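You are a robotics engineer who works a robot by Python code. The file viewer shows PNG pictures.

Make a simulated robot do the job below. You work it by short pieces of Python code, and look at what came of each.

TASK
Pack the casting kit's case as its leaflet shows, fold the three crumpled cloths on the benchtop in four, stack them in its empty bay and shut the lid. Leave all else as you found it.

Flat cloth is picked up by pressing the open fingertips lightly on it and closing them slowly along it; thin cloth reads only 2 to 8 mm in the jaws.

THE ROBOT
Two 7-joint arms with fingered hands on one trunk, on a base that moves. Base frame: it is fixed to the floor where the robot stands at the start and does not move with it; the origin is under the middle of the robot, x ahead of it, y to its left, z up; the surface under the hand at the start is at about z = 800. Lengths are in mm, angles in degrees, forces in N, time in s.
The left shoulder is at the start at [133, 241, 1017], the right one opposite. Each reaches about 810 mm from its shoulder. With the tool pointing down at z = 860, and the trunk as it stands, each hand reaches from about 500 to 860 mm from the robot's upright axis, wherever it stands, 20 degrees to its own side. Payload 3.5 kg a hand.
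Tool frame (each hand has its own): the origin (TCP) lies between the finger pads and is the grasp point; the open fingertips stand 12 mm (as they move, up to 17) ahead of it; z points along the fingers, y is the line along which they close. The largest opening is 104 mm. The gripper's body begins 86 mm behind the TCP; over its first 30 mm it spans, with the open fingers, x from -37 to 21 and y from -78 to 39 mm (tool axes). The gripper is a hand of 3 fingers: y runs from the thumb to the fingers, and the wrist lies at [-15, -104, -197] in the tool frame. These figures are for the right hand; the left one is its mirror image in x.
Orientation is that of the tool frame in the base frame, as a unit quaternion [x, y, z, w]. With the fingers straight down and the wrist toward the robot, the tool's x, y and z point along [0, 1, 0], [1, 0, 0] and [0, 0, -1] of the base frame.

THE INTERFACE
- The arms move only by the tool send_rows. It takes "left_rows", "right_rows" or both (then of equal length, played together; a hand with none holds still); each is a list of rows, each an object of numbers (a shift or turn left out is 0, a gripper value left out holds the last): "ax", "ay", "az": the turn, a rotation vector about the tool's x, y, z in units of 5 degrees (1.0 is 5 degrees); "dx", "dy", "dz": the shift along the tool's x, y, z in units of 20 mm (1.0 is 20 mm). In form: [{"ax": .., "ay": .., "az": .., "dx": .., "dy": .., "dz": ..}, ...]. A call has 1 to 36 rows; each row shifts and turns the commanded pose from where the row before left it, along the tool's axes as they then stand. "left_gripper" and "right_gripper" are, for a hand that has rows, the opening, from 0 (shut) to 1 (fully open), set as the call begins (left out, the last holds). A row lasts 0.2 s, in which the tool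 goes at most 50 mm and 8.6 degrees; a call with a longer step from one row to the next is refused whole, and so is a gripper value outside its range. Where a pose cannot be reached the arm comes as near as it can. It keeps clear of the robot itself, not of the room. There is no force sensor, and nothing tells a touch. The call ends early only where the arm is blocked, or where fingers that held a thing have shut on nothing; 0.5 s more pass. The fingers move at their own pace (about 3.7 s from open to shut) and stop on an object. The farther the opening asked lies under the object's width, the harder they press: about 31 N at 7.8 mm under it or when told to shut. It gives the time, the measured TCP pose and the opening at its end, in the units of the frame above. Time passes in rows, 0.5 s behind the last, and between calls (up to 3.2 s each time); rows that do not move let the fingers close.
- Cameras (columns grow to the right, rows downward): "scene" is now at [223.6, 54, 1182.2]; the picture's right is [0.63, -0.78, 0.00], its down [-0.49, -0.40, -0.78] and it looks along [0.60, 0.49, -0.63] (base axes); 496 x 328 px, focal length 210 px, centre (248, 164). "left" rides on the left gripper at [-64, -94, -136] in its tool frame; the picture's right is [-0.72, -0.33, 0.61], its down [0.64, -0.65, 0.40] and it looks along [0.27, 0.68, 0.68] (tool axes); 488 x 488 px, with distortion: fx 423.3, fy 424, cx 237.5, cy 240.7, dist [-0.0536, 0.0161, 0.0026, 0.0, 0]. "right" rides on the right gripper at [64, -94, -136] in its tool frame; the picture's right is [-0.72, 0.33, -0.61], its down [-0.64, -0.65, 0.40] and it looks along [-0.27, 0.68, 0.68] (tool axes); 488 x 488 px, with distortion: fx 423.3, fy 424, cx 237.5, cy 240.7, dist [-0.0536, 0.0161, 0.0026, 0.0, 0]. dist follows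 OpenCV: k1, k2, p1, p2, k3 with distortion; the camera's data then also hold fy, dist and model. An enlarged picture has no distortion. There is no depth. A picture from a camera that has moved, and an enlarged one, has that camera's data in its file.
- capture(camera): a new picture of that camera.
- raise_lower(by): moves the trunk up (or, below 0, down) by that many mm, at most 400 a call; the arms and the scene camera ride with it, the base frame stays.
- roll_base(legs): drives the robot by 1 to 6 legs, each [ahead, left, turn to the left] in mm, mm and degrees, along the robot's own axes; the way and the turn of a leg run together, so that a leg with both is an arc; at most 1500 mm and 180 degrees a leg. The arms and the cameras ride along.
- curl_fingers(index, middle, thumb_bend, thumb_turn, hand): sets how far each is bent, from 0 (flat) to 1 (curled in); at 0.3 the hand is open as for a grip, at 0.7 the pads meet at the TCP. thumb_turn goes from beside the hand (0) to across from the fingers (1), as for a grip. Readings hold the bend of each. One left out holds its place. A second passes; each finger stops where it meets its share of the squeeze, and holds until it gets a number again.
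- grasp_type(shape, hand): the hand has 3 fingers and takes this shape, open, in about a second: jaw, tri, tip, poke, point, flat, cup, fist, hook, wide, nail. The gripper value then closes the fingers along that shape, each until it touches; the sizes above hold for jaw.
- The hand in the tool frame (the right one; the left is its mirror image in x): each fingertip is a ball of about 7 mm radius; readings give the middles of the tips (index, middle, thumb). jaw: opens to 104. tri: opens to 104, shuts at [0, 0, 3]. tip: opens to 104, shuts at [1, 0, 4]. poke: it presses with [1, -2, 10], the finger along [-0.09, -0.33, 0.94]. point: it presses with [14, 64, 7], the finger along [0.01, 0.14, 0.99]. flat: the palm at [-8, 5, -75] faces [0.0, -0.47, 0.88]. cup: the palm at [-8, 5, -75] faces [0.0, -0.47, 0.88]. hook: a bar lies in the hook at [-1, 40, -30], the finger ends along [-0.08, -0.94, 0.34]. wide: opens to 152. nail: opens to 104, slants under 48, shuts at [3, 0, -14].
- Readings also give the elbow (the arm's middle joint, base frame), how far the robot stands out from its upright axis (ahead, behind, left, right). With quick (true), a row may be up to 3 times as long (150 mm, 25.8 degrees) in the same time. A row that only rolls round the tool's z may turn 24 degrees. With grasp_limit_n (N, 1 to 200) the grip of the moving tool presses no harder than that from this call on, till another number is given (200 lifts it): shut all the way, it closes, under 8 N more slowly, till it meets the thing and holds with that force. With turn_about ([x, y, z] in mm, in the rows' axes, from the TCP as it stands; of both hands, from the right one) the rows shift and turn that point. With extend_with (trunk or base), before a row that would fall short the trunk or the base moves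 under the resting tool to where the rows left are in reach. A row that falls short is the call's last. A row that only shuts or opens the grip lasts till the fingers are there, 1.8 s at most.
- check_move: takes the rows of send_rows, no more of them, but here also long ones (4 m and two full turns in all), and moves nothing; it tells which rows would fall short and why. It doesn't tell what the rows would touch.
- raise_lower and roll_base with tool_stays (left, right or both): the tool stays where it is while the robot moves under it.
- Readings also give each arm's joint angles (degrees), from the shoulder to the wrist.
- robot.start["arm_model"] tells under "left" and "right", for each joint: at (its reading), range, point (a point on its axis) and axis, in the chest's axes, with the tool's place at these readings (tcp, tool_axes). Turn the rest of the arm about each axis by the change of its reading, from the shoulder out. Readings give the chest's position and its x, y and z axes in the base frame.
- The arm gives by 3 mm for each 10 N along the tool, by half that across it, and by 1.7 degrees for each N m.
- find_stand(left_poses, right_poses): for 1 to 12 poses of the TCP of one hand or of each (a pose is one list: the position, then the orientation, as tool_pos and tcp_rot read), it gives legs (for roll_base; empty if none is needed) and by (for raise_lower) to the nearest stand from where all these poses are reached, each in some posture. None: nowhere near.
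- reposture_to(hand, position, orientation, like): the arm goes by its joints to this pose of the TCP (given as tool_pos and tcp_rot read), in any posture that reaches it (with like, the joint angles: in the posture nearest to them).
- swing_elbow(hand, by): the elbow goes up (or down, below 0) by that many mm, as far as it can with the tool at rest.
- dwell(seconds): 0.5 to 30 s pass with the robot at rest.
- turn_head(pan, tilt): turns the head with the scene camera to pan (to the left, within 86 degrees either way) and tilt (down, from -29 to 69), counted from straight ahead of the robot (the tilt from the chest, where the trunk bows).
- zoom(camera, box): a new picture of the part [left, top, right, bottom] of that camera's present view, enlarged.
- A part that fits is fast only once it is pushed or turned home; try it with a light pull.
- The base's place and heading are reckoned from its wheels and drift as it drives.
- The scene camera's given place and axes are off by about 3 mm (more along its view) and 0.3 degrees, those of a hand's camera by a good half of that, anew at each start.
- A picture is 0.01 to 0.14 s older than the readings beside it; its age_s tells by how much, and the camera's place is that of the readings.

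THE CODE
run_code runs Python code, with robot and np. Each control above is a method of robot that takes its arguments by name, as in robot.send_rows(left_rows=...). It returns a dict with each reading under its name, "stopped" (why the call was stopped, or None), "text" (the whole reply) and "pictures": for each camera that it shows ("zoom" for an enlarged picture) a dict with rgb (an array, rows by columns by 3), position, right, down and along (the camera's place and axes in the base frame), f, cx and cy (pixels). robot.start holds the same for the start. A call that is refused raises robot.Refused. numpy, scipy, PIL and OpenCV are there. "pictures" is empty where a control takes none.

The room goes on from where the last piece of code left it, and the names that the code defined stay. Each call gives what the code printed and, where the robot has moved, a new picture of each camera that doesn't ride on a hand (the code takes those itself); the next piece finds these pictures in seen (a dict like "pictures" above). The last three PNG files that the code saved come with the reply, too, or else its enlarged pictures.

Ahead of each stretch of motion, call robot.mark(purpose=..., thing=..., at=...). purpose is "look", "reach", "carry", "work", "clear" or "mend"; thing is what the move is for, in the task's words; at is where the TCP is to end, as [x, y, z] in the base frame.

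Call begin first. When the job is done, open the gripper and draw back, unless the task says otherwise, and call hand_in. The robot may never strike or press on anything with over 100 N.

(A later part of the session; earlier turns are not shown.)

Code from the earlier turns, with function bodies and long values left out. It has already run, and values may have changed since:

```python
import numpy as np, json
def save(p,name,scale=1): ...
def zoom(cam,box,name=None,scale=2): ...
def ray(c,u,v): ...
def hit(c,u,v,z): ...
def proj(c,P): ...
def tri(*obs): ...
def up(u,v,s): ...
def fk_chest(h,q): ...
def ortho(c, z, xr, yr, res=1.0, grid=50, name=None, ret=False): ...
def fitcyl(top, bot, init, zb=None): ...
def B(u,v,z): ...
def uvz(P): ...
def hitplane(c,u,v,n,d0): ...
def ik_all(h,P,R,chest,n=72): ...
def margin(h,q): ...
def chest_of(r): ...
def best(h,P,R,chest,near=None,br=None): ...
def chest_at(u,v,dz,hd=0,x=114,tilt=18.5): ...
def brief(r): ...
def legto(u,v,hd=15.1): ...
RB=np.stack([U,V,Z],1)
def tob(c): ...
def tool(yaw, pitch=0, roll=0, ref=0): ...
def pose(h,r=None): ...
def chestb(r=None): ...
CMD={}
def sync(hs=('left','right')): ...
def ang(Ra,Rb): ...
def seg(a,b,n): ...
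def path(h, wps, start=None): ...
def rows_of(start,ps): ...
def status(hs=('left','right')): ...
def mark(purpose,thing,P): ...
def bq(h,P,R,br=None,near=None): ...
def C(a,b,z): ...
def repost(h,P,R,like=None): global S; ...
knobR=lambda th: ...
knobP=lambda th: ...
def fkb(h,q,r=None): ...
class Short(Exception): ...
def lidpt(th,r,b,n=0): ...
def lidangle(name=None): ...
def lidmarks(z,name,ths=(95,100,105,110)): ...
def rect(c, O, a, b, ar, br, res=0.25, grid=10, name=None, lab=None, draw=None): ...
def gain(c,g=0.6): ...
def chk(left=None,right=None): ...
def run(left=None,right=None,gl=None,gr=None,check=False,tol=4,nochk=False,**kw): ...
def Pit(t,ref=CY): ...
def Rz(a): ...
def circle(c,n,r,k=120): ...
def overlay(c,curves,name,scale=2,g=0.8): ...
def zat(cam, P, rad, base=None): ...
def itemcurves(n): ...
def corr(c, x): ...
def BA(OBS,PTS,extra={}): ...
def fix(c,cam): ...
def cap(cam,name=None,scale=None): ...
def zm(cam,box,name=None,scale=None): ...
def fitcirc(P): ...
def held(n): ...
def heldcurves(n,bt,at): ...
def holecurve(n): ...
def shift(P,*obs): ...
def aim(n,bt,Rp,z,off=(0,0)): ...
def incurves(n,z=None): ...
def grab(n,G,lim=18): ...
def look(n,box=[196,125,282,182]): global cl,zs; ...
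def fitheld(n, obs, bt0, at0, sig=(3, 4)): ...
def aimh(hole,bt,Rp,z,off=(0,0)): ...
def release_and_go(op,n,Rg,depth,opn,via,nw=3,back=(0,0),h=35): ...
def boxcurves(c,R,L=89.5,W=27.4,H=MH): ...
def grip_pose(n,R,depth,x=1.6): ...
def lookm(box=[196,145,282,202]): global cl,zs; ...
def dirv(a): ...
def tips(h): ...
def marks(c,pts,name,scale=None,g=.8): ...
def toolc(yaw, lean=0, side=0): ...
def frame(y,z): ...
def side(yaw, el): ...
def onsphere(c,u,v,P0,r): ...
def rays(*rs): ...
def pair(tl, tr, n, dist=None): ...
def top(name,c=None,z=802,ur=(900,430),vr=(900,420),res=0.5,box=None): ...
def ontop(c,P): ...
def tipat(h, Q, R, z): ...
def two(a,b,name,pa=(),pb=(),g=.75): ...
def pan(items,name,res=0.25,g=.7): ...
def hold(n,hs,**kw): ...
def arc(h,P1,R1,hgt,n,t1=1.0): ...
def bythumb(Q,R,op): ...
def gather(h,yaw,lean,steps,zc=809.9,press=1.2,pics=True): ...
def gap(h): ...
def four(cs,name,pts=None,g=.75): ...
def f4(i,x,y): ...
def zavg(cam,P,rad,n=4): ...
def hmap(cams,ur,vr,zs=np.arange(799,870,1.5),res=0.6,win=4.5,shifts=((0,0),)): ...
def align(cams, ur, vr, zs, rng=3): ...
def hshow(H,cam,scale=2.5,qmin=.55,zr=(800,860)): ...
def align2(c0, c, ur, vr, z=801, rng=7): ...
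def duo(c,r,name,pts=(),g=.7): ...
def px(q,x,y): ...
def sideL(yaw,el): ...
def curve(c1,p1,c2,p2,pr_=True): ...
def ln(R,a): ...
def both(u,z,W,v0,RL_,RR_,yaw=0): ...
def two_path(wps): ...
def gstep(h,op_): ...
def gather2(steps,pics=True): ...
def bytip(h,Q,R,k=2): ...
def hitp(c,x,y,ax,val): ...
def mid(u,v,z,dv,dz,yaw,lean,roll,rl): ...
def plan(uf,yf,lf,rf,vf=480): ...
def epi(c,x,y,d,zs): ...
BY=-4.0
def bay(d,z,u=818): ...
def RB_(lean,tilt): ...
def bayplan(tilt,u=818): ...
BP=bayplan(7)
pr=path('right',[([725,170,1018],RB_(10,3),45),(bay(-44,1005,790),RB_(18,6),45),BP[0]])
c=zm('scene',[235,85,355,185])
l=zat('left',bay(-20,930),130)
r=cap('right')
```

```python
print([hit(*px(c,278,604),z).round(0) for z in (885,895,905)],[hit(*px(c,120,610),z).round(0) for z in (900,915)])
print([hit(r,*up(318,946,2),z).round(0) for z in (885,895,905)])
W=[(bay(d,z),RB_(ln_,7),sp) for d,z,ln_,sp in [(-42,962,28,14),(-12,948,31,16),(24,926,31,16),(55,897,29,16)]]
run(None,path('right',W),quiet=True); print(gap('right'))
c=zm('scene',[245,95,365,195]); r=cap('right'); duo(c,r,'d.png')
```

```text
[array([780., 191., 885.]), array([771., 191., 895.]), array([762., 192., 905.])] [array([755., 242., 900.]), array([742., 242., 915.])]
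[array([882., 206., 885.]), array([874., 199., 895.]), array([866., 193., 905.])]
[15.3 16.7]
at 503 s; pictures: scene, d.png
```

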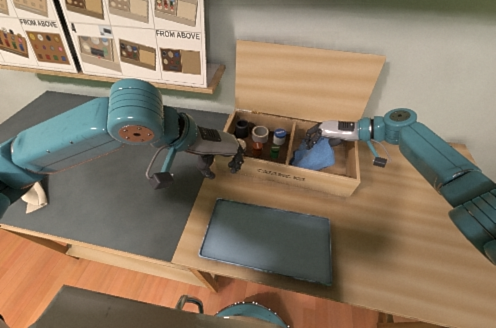

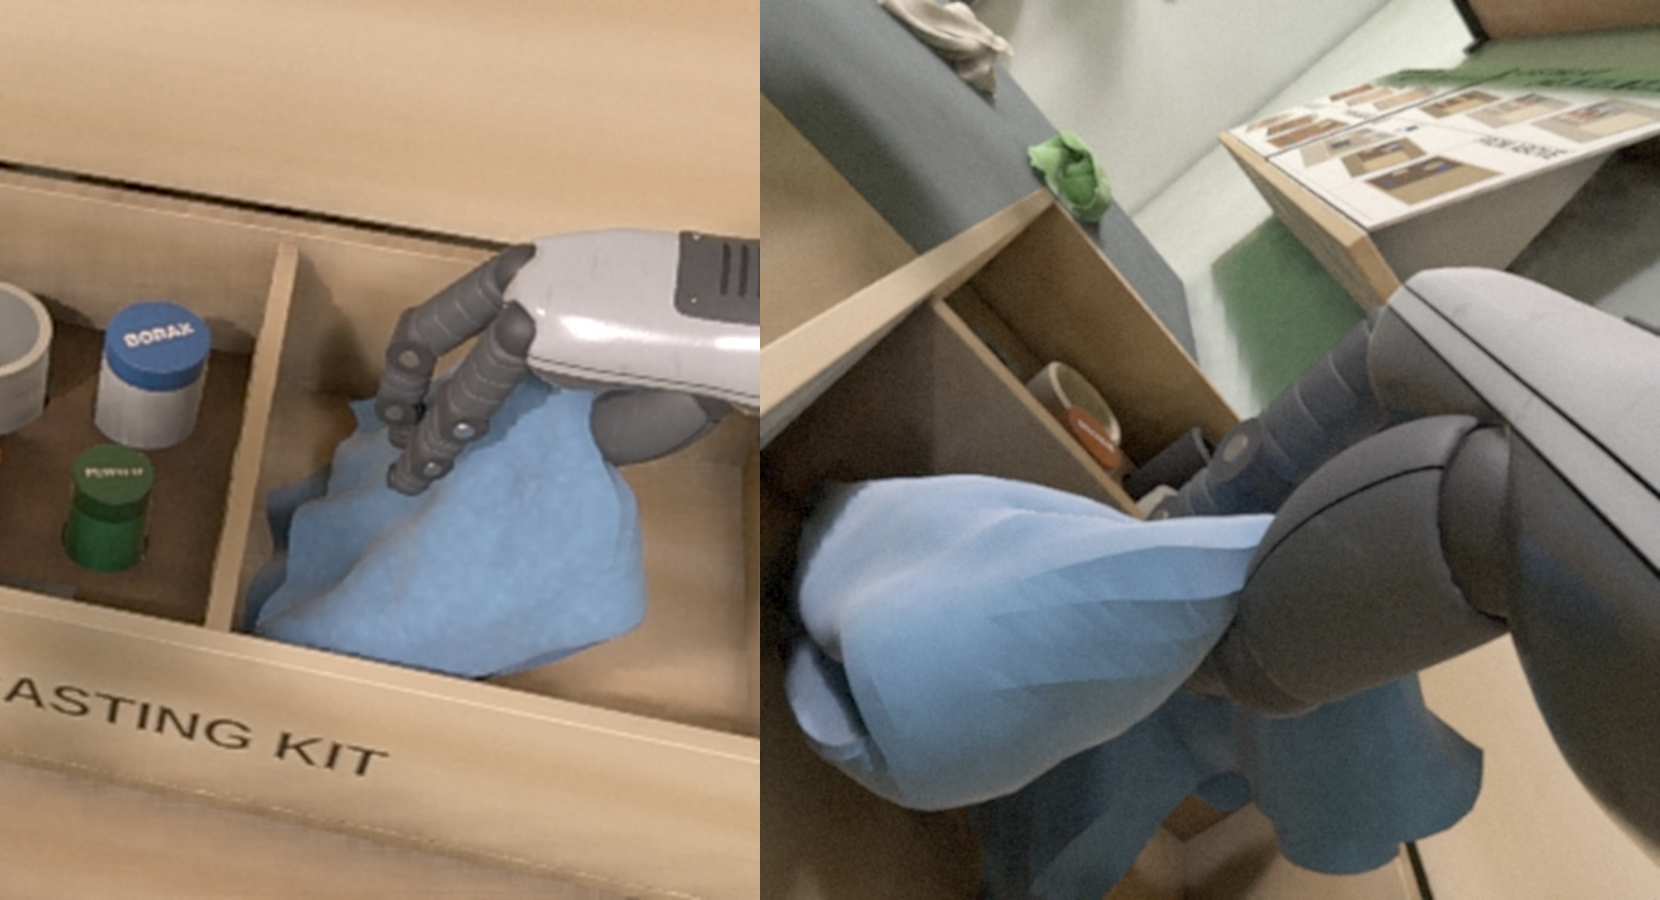

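```python
P,R=pose('right')
def inplane(c,x,y,x0=0):
    o,d=ray(*px(c,x,y)); o=R.T@(o-P); d=R.T@d; return (o+d*(x0-o[0])/d[0]).round(0)
for xy in [(610,460),(645,464),(690,447),(720,415),(758,408),(395,485),(380,400),(398,330),(530,245)]: print(xy,inplane(c,*xy))
print('divider front top', tri(px(c,215,627),px(r,938,300)))
print('rim FL', [hit(*px(r,1045,188),z).round(0) for z in (887.5,)])
c2=zm('scene',[320,95,420,185]); save(gain(c2,.7),'s.png',2)
```

```text
(610, 460) [ -0. -43. -39.]
(645, 464) [  0. -52. -45.]
(690, 447) [ -0. -55. -61.]
(720, 415) [  0. -49. -78.]
(758, 408) [ -0. -54. -89.]
(395, 485) [ 0. -6. 24.]
(380, 400) [-0. 28. -8.]
(398, 330) [  0.  46. -39.]
(530, 245) [  0.  43. -94.]
divider front top (array([736.65, 177.94, 882.2 ]), [0.8, 0.8])
rim FL [array([742., 383., 888.])]
at 503 s; pictures: s.png
```

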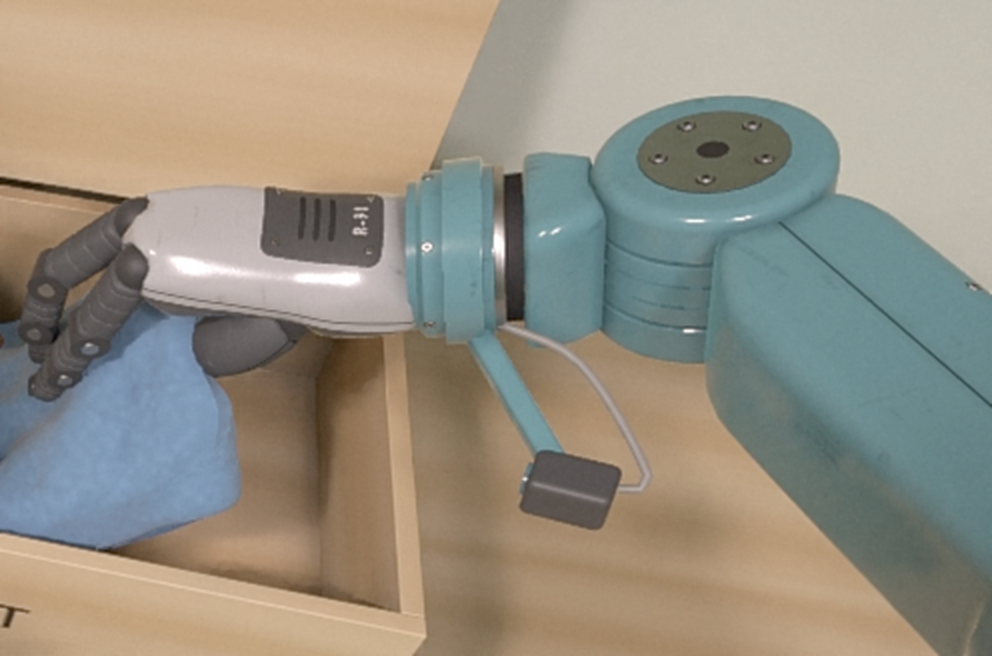

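```python
W=[(bay(d,z),RB_(ln_,4),sp) for d,z,ln_,sp in [(42,914,37,16),(20,912,46,16)]]
pr=path('right',W); print(chk(None,pr)[1][:200])
run(None,pr,quiet=True); print(gap('right'))
c=zm('scene',[255,100,355,190]); r=cap('right'); duo(c,r,'d.png')
```

```text
4 rows: right hand would fall short: row 4 (row 4: the arm is stretched; short by 6.0 mm and 2.0 degrees; the last pose is in reach with the trunk moved by -100.0 mm; with extend_with the robot looks 
Traceback (most recent call last):
  File "code215", line 3, in <module>
    run(None,pr,quiet=True); print(gap('right'))
    ~~~^^^^^^^^^^^^^^^^^^^^
  File "code29", line 14, in run
    if not ok: raise Short('not sent: '+t)
               ^^^^^^^^^^^^^^^^^^^^^^^^^^^
Short: not sent: 4 rows: right hand would fall short: row 4 (row 4: the arm is stretched; short by 6.0 mm and 2.0 degrees; the last pose is in reach with the trunk moved by -100.0 mm; with extend_with the robot looks for a place from which the rows are in reach)
at 503 s; pictures: scene
```

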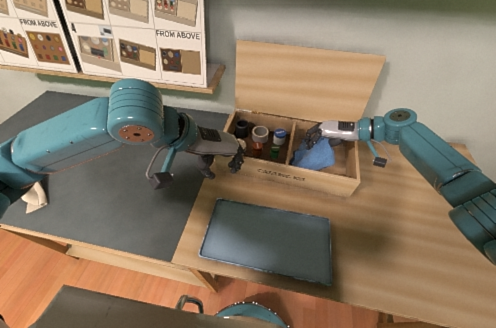

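```python
W=[(bay(d,z),RB_(ln_,8),sp) for d,z,ln_,sp in [(42,914,37,16),(20,913,46,16)]]
W2=[(bay(d,z),RB_(ln_,8),sp) for d,z,ln_,sp in [(26,899,44,8),(48,886,38,12),(76,866,29,12),(97,844,21,10),(104,832,18,5)]]
print(chk(None,path('right',W+W2))[1][:200])
run(None,path('right',W),quiet=True); print(gap('right'))
c=zm('scene',[255,100,355,190]); r=cap('right'); duo(c,r,'d.png')
```

```text
19 rows: right hand would fall short: row 6 (row 6: the arm is stretched; short by 8.0 mm and 1.0 degrees; another posture of the arm reaches the last pose; with extend_with the robot looks for a plac
[15.3 18.5]
at 505 s; pictures: scene, d.png
```

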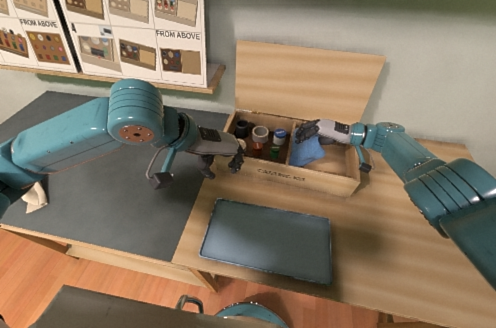

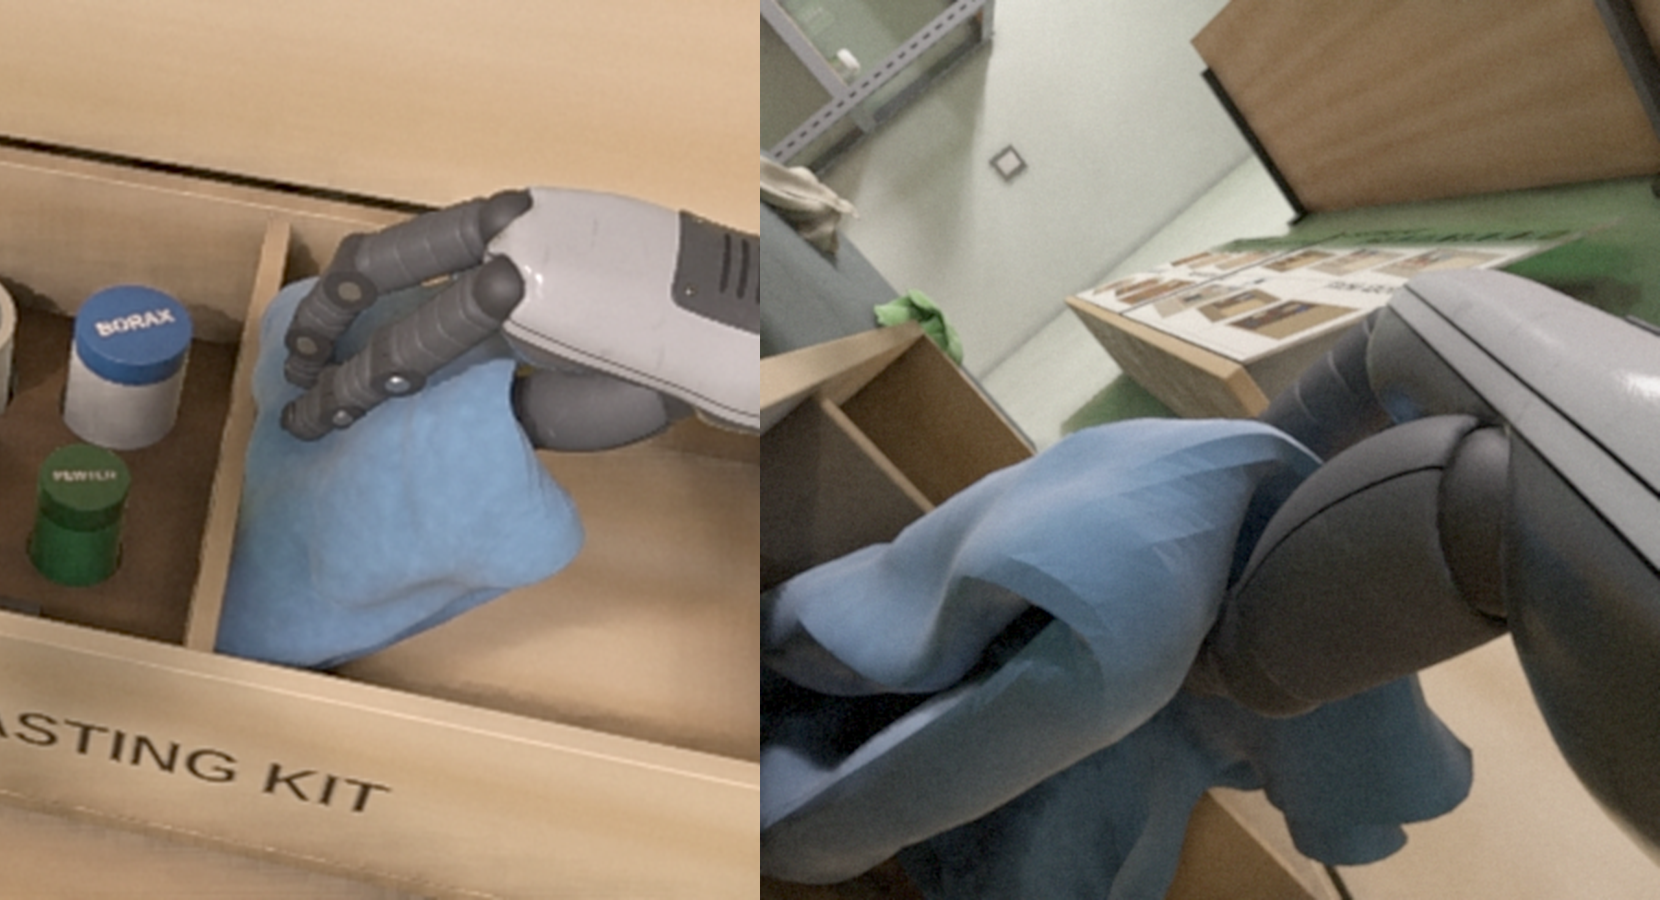

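```python
for tl in (9,11,13):
    W2=[(bay(d,z),RB_(ln_,t_),sp) for d,z,ln_,t_,sp in [(26,901,43,tl,8),(48,886,37,tl,12),(76,866,29,tl,12),(97,844,21,tl-2,10),(104,832,18,tl-3,5)]]
    ok,t=chk(None,path('right',W2)); print(tl,t[:150])
    if ok: break
if ok:
    run(None,path('right',W2),quiet=True); print(gap('right')); status()
    c=zm('scene',[270,105,370,195]); r=cap('right'); duo(c,r,'d.png')
```

```text
9 15 rows: every row is in reach
[16.  16.8]
left at [607.9 326.2 989.5] err [-0.1  0.1 -0.1] 0.2 open 34.3 q [58, 48, -55, 133, 59, -76, 16]
right at [810.9  63.6 832.5] err [ 0.1 -0.3  0.5] 0.2 open 0.0 q [64, 19, -57, 31, 116, -66, -101]
at 508 s; pictures: scene, d.png
```

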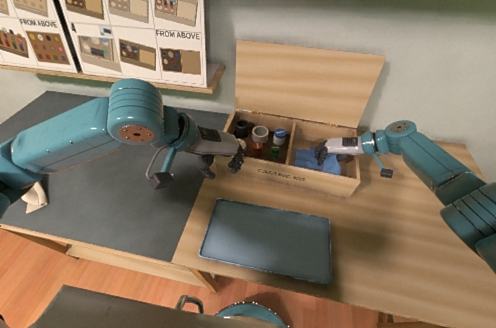

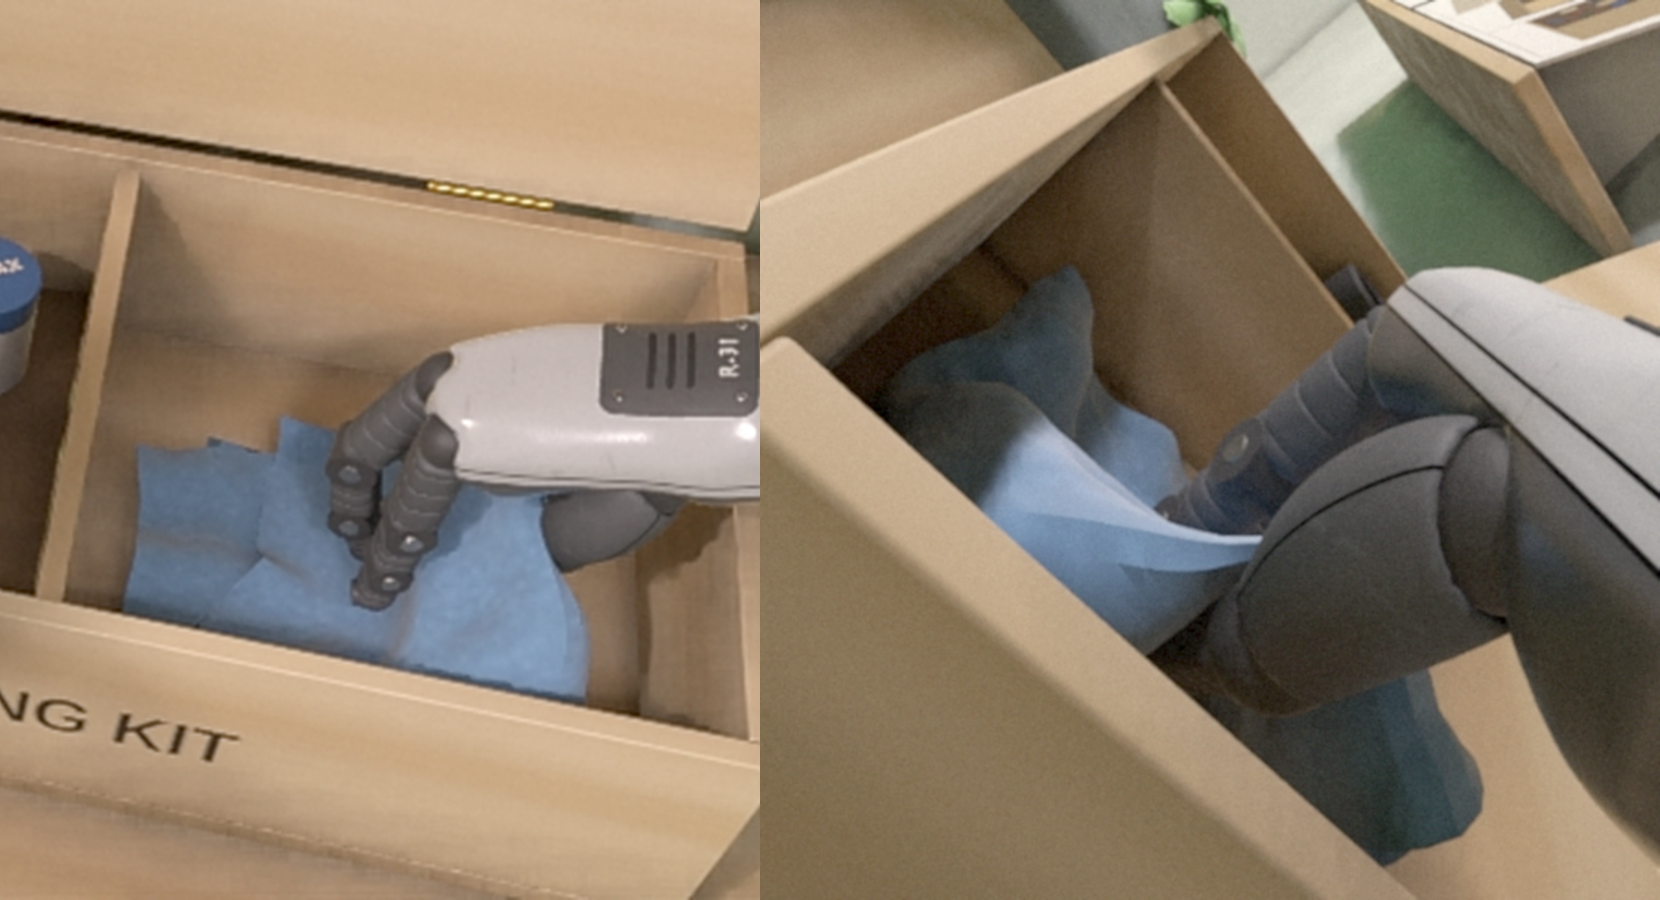

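```python
W=[(bay(d,z),RB_(ln_,6),sp,n) for d,z,ln_,sp,n in [(101,833,18,10,3),(122,868,18,14,1),(143,895,18,17,1),(150,930,14,30,1)]]+[(bay(150,1000,790),RB_(0,6),40,1)]
mark('clear','blue cloth',W[-1][0])
run(None,path('right',W),gr=24,quiet=True); status()
c=zm('scene',[280,120,370,195]); r=cap('right'); duo(c,r,'d.png')
```

```text
left at [607.8 326.3 989.5] err [-0.1  0.2 -0.1] 0.2 open 34.3 q [58, 48, -54, 133, 59, -76, 17]
right at [ 780.    18.2 1000.4] err [0.4 0.3 0.4] 0.2 open 24.0 q [82, 40, -69, 75, 103, -71, -56]
at 512 s; pictures: scene, d.png
```

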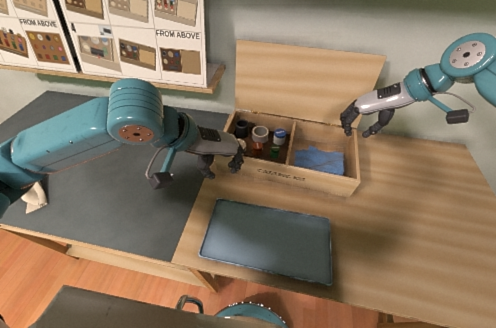

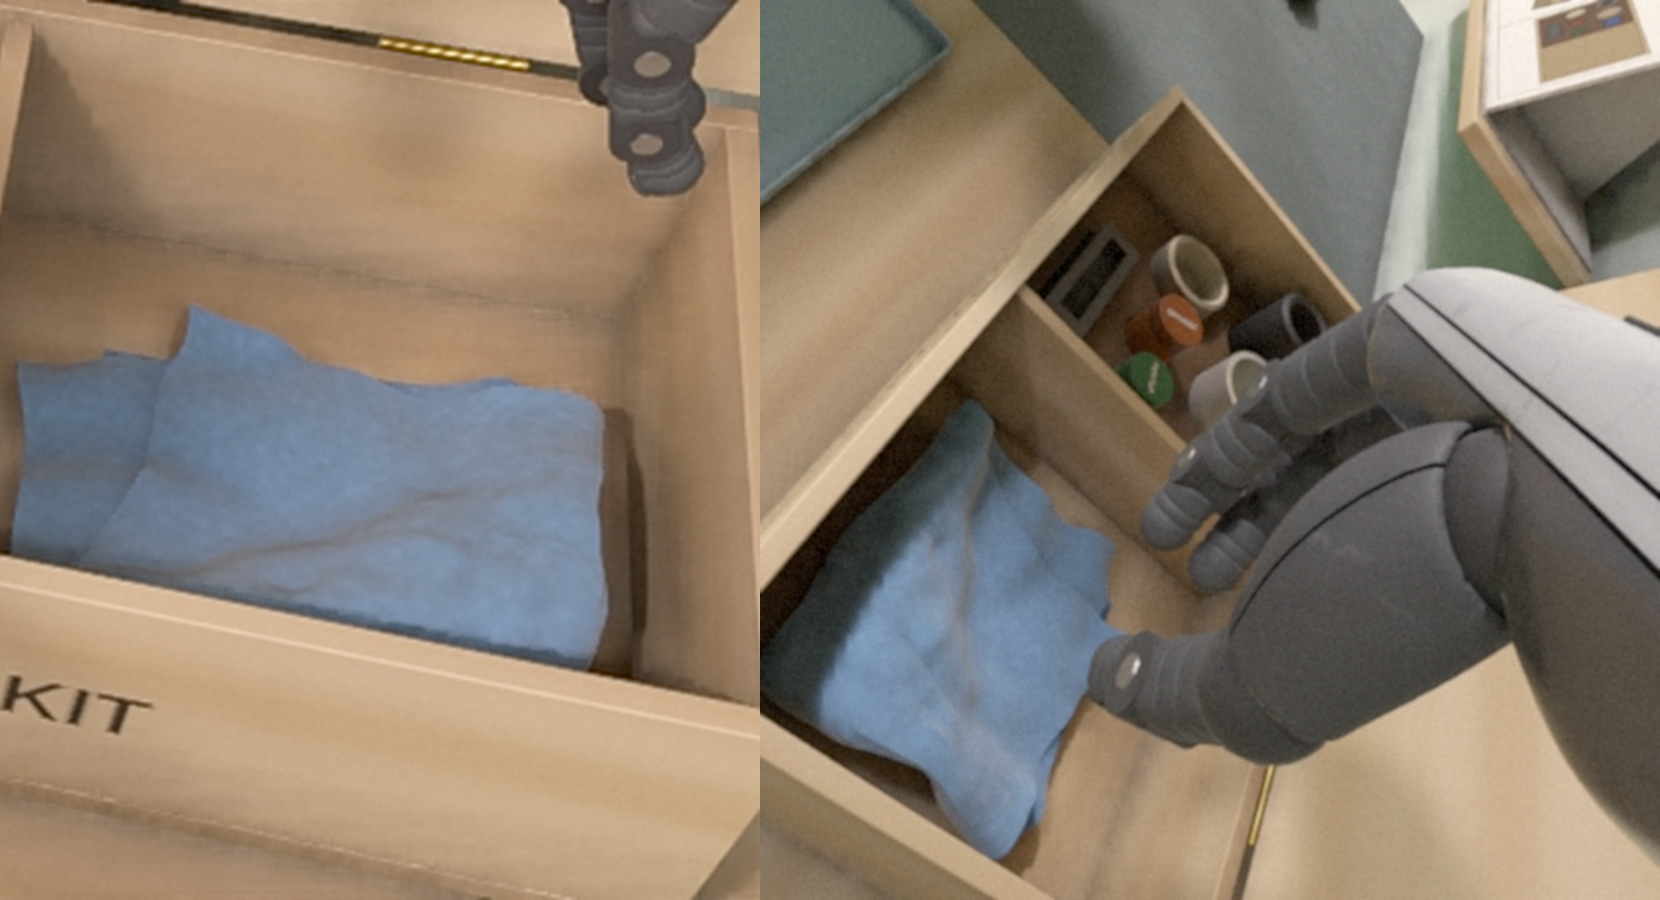

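```python
rz=zm('right',[0,190,290,480])
pan([(rz,816,(190,-40),(930,700)),(c,816,(190,-40),(930,700))],'t.png',res=0.3)
```

```text
at 512 s; pictures: t.png
```

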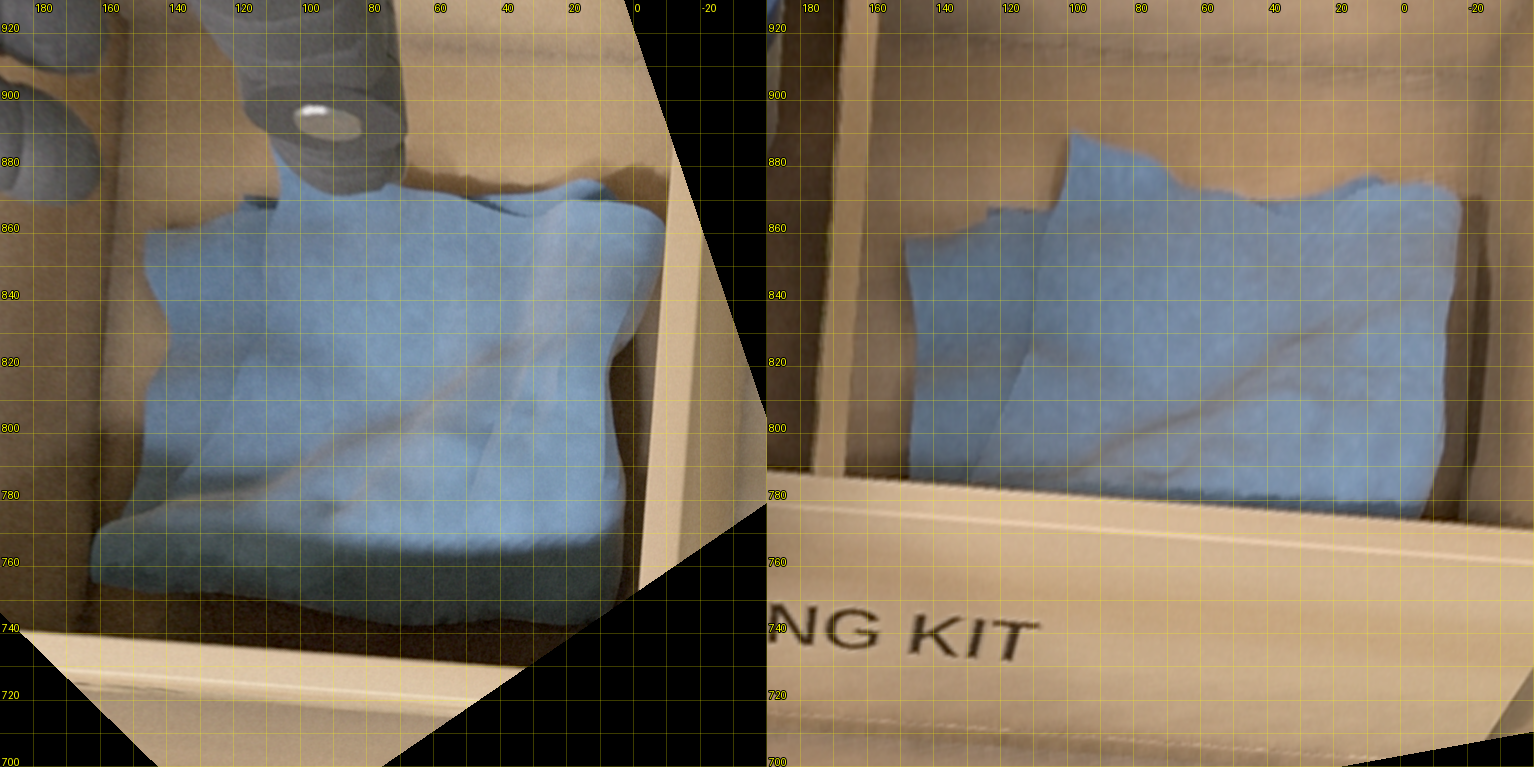

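```python
Rs=RB_(-12,22); Q=np.array([861,82,819.6])
pr=path('right',[(bytip('right',Q+[-22,-8,70],Rs,0),Rs,40),(bytip('right',Q+[-2,0,10],Rs,0),Rs,30),(bytip('right',Q,Rs,0),Rs,5)])
Q2=Q+[-7,28,0]; pr2=path('right',[(bytip('right',Q2,Rs,0),Rs,6)],pr[-1])
ok,t=chk(None,pr+pr2); print(t[:200])
if ok:
    mark('work','blue cloth',pr2[-1][0])
    run(None,pr,quiet=True); status(); print(tips('right').round(1))
    c=zm('scene',[280,120,370,195]); r=zat('right',Q,70); duo(c,r,'d.png')
```

```text
15 rows: every row is in reach
left at [607.8 326.3 989.5] err [-0.1  0.2 -0.1] 0.2 open 34.3 q [58, 48, -55, 133, 59, -76, 16]
right at [862.4  65.2 829.7] err [0.6 0.4 0.5] 0.3 open 24.0 q [72, 18, -78, 48, 81, -46, -64]
[[861.5  82.4 820.1]
 [877.1  81.4 827.2]
 [859.4  45.7 831.6]]
at 514 s; pictures: scene, d.png
```

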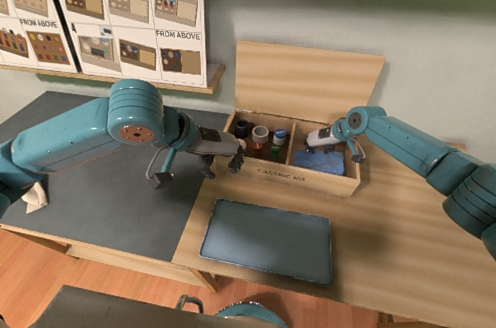

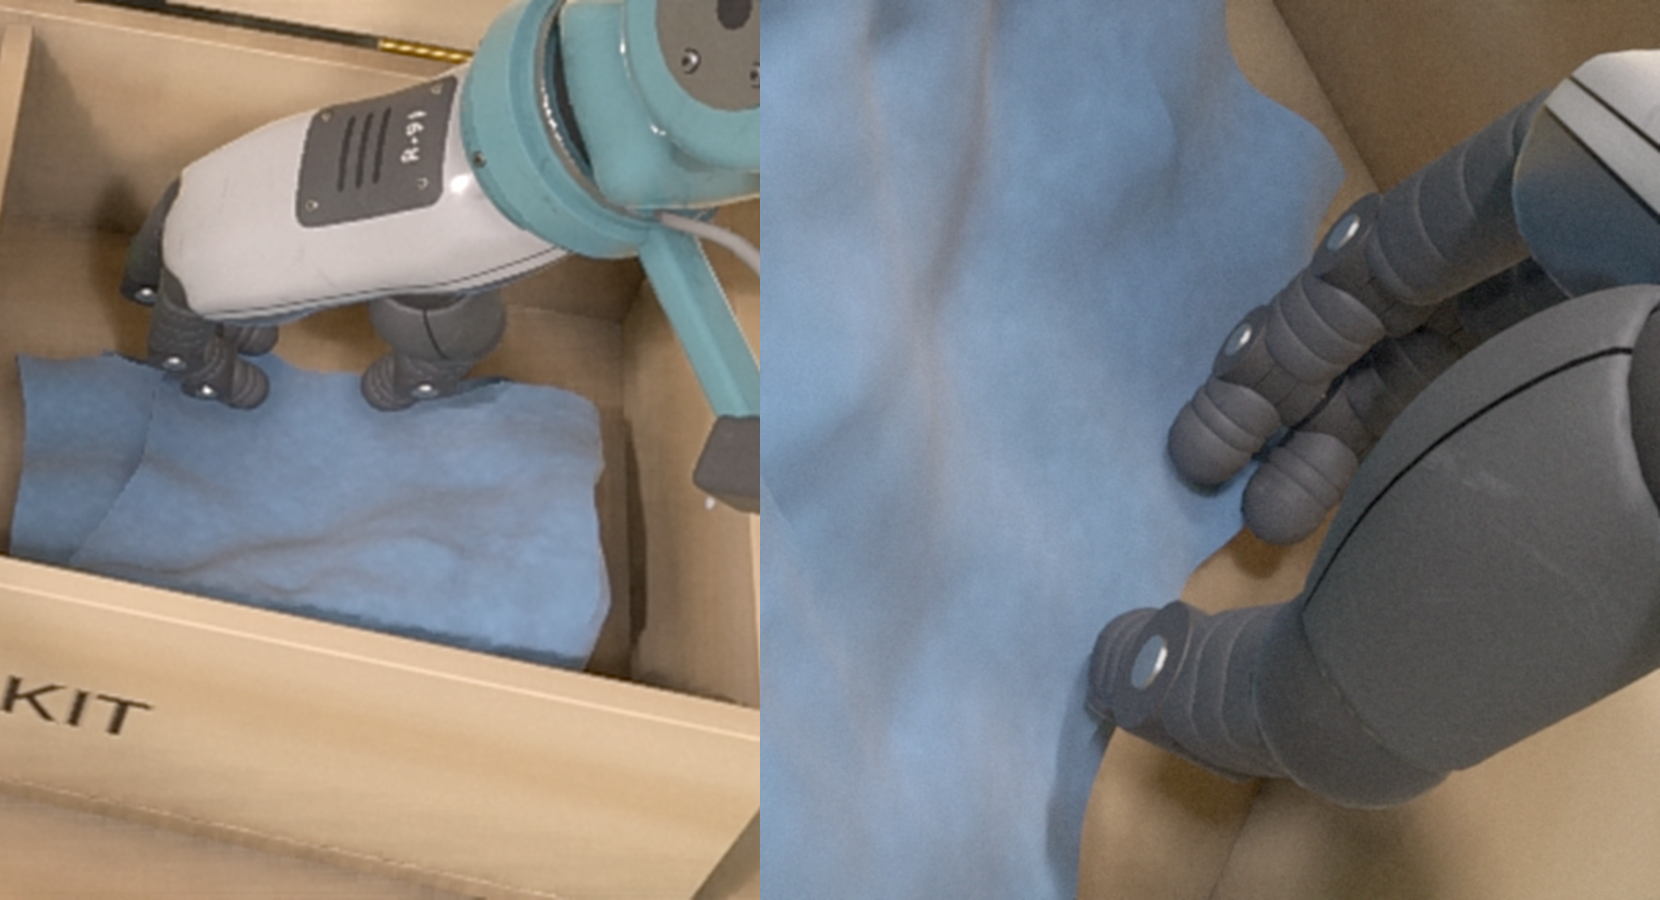

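```python
P0=CMD['right'][0]
pr=path('right',[(P0+[0,0,-1],Rs,5),(P0+[-7,28,-1],Rs,6),(P0+[-8,27,10],Rs,12),(P0+[-35,10,90],RB_(-5,15),40),([770,20,1000],RB_(0,6),45)])
run(None,pr,quiet=True); status()
c=zm('scene',[280,120,370,195]); rz=zm('right',[0,190,290,480])
pan([(rz,816,(190,-40),(930,700)),(c,816,(190,-40),(930,700))],'t.png',res=0.3)
```

```text
left at [608.1 326.6 989.3] err [ 0.1  0.5 -0.3] 0.2 open 34.3 q [58, 48, -55, 133, 59, -76, 16]
right at [ 770.2   20.7 1000.6] err [0.2 0.7 0.6] 0.1 open 23.5 q [80, 42, -67, 79, 101, -71, -55]
at 517 s; pictures: scene, t.png
```

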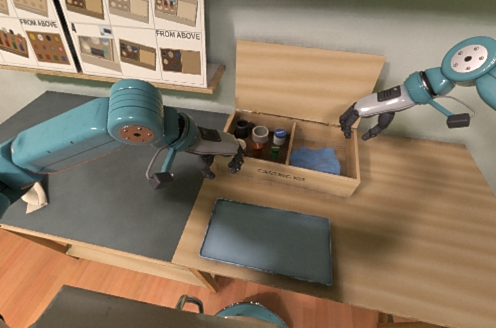

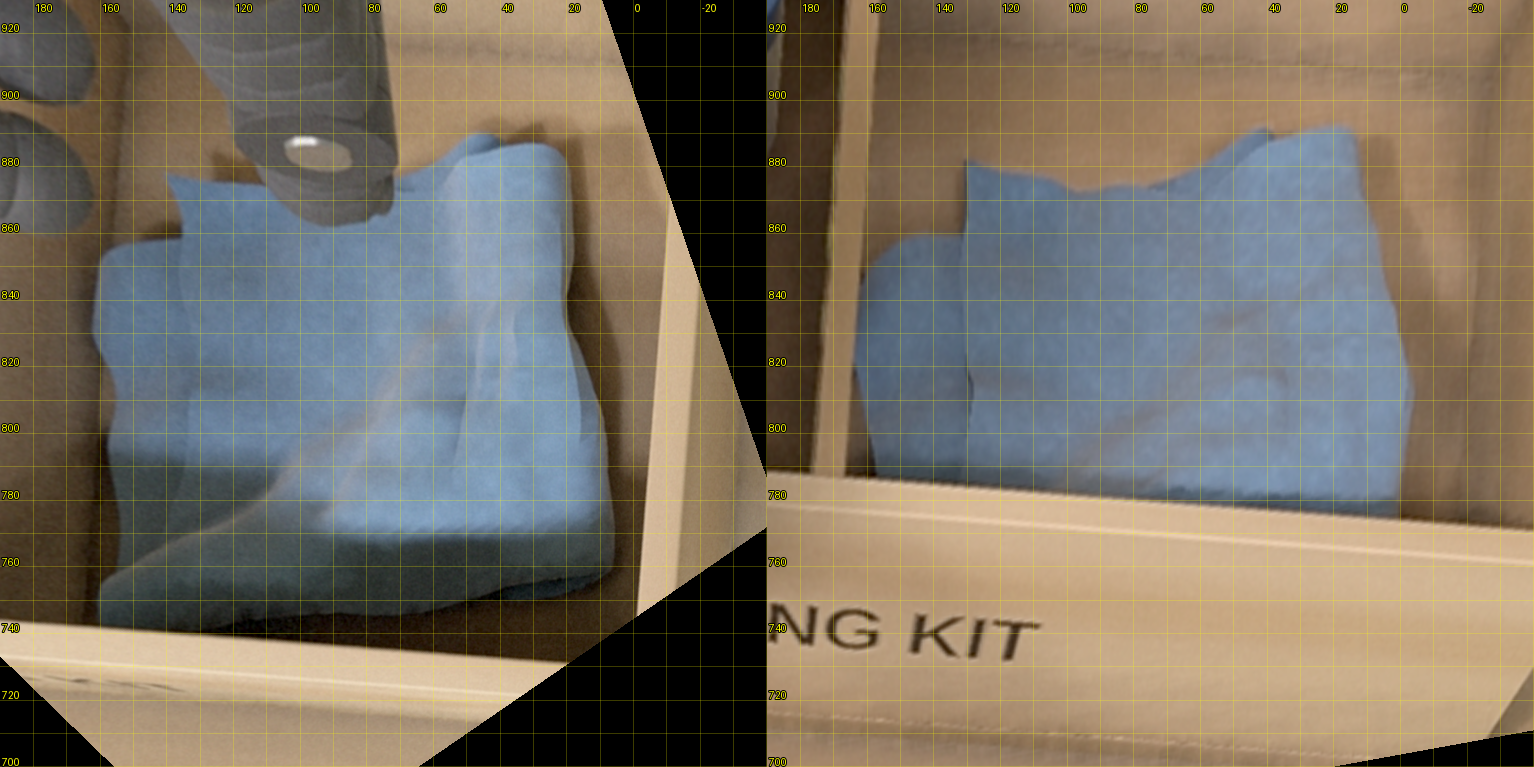

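```python
c=zat('scene',[840,150,815],45); r=zat('right',[830,155,815],60); duo(c,r,'d.png',g=.55)
```

```text
at 517 s; pictures: d.png
```

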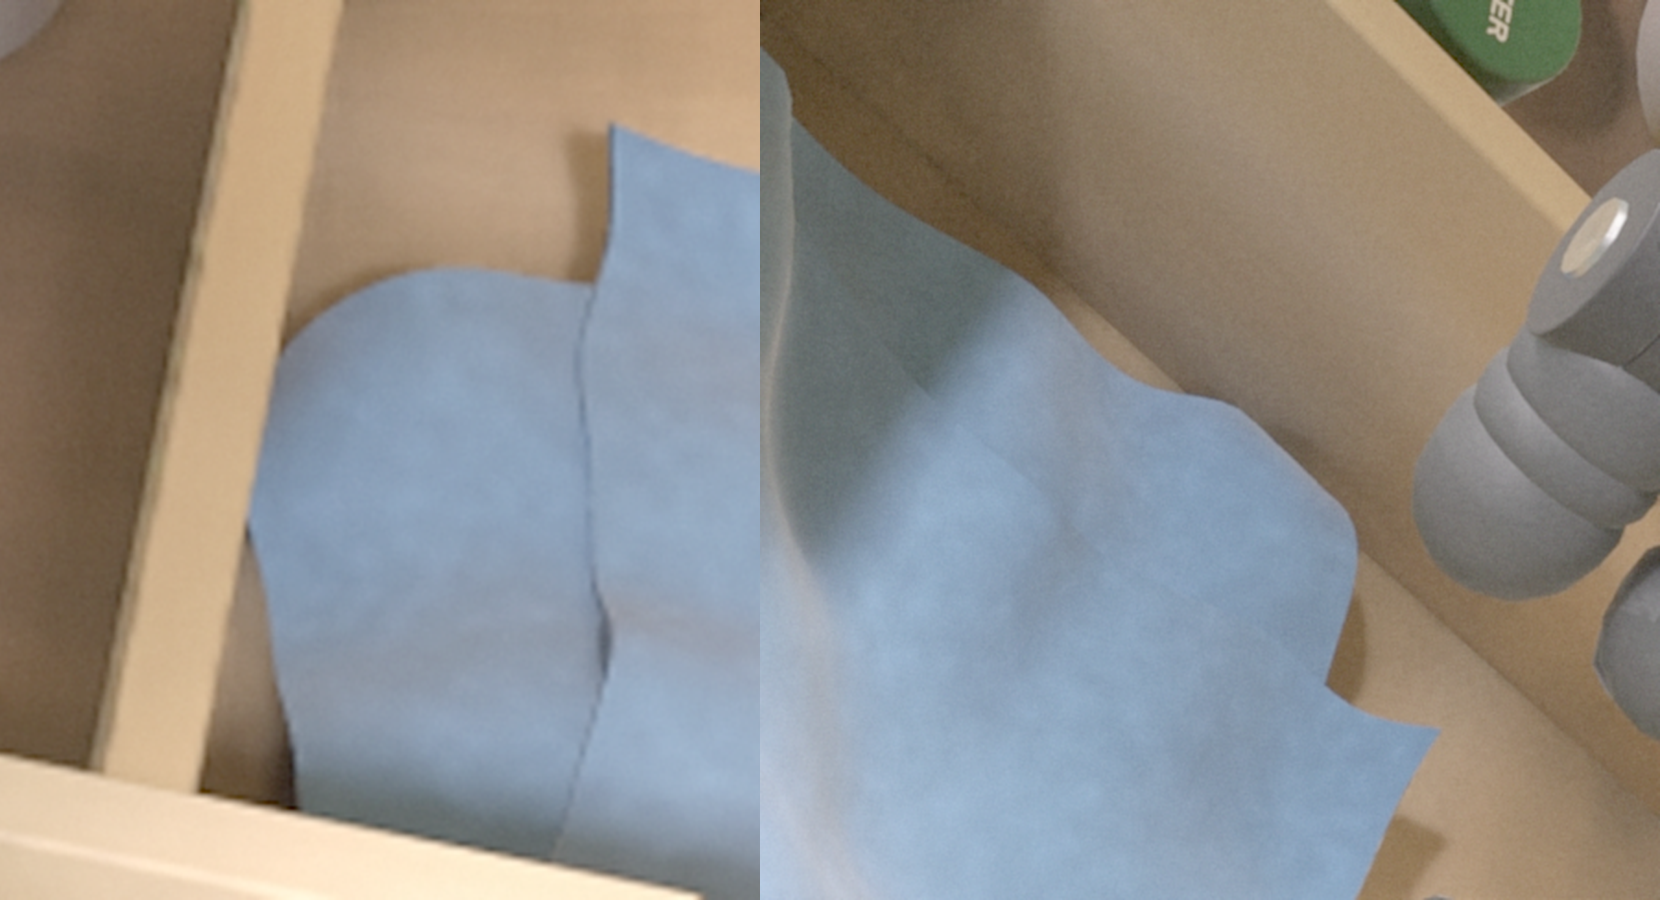

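```python
mark('reach','green cloth',[700,980,870])
S=robot.roll_base(legs=[legto(125,660,15.1)]); print(S['stopped'],S['robot x, y, heading']); sync(); status()
x,y,h=S['robot x, y, heading']; print(RB.T@np.array([x,y,0]))
c=cap('scene','s.png',2)
```

```text
None [-51.9, 671.4, 15.1]
left at [526.7 778.6 989.5] err [0. 0. 0.] 0.0 open 34.3 q [58, 48, -55, 133, 59, -76, 16]
right at [ 686.7  471.3 1001. ] err [0. 0. 0.] 0.0 open 23.5 q [80, 42, -67, 78, 101, -71, -55]
[124.79 661.74   0.  ]
at 520 s; pictures: scene, s.png
```

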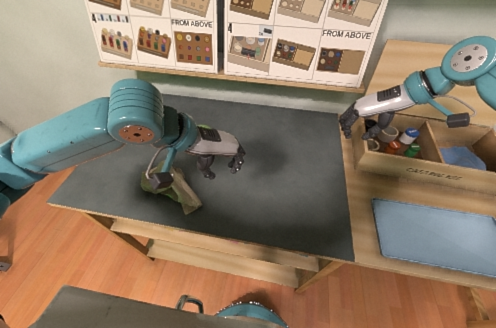

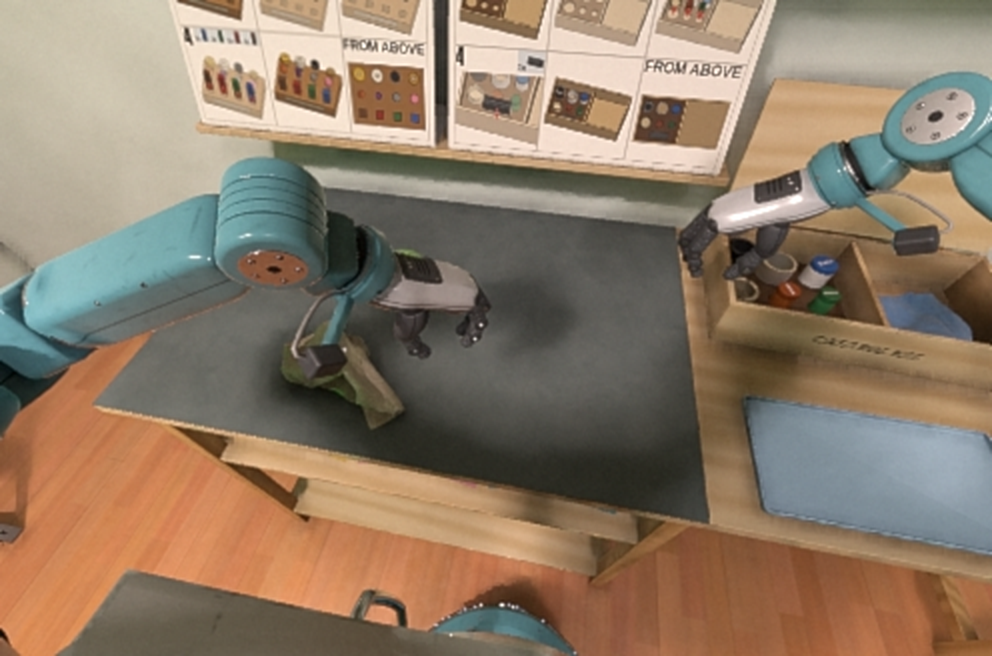

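```python
r1=zat('right',[560,985,830],120); r2=zat('right',[735,950,830],110); two(r1,r2,'lr.png',g=.7)
l=cap('left'); save(gain(l,.7),'l.png',2)
print(r1['position'].round(0),l['position'].round(0))
```

```text
[ 599.  386. 1128.] [ 411.  814. 1118.]
at 520 s; pictures: lr.png, l.png
```

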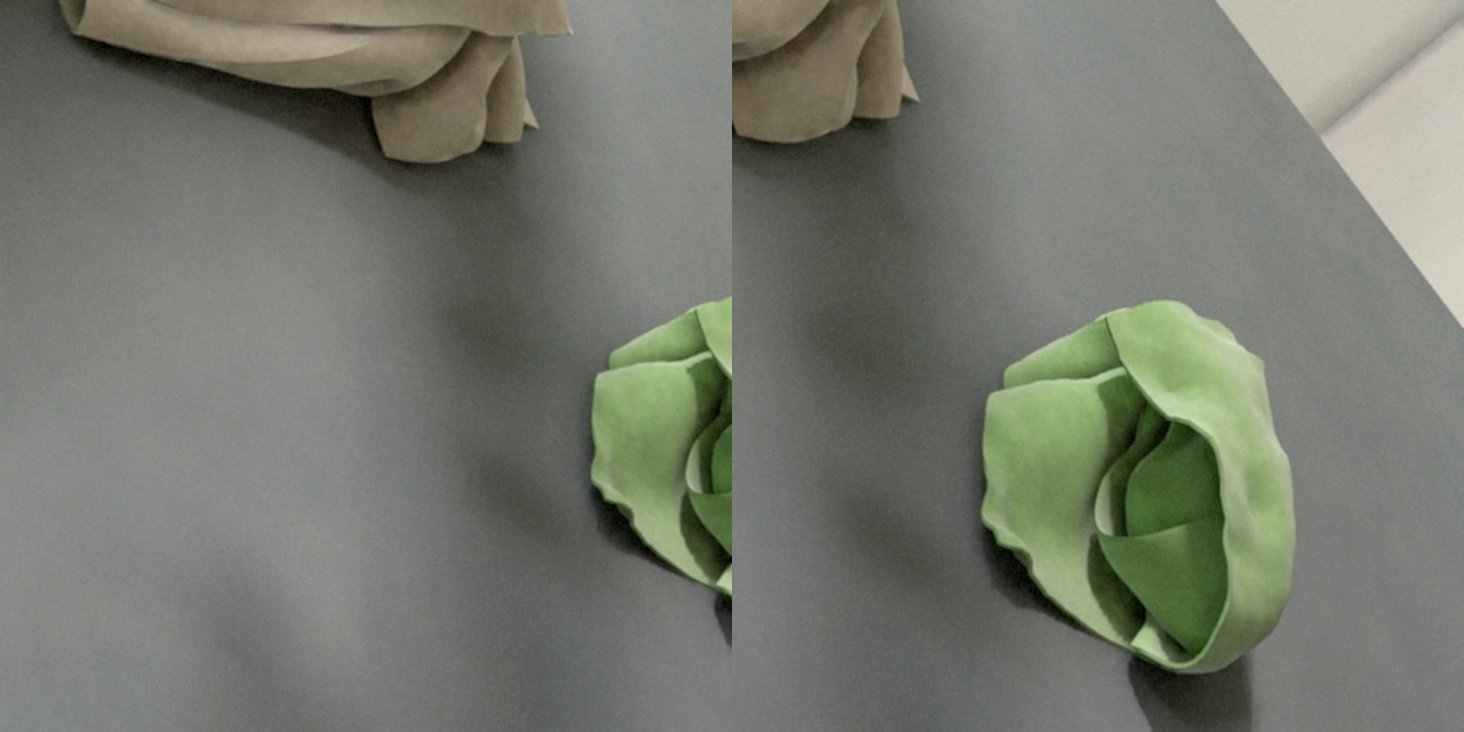

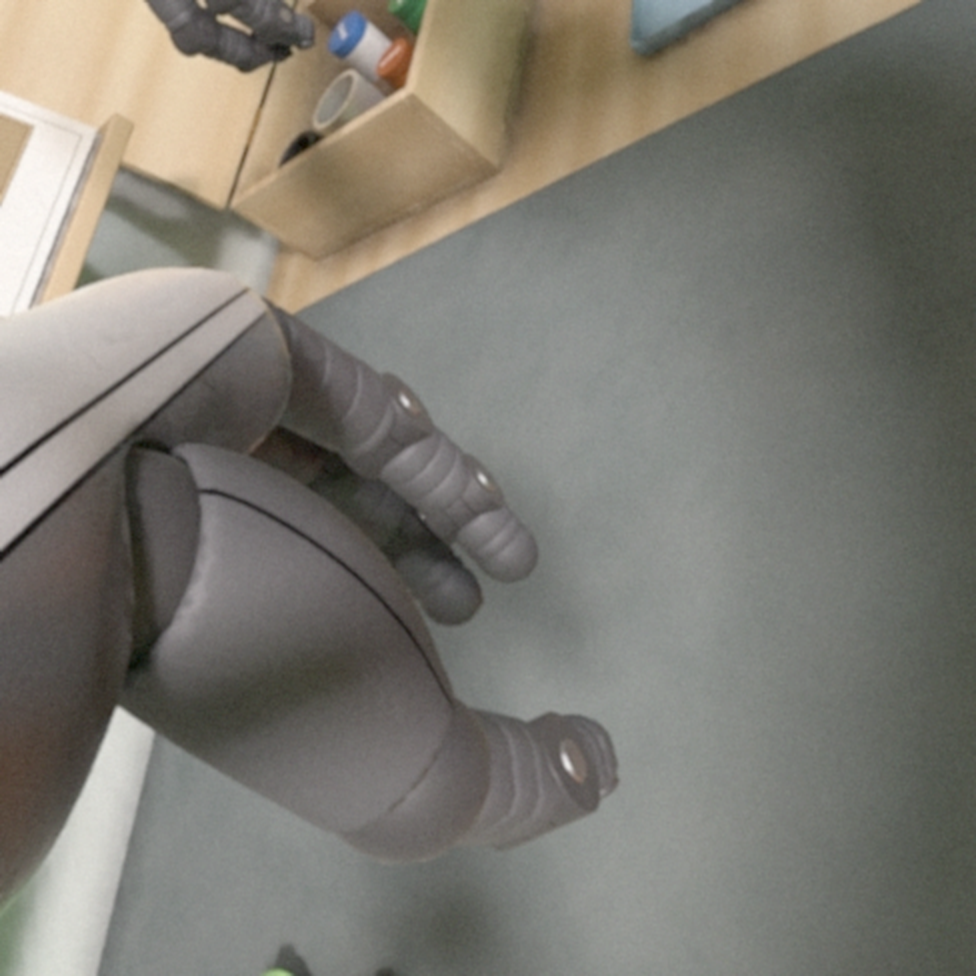

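```python
pl=path('left',[([640,1060,960],toolc(-10,5),48)])
pr=path('right',[([540,659,945],side(0,40),48)])
print(chk(pl,pr)[1][:200])
run(pl,pr,gl=36,gr=36,quiet=True); status()
G=np.array([735,950,830.]); 
cg=zat('scene',G,90); lg=zat('left',G,100); rg=zat('right',G,95)
duo(cg,lg,'d.png'); save(gain(rg,.7),'r.png',2)
cw=zat('scene',[560,985,825],110); save(gain(cw,.7),'s.png',3)
```

```text
12 rows: every row is in reach
left at [ 640.3 1060.1  960.6] err [0.3 0.1 0.6] 0.1 open 35.8 q [43, 75, -42, 106, 64, -49, 20]
right at [540.3 658.4 945.3] err [ 0.3 -0.6  0.3] 0.4 open 34.1 q [34, 38, -56, 128, 20, -52, 92]
at 523 s; pictures: scene, d.png, r.png, s.png
```

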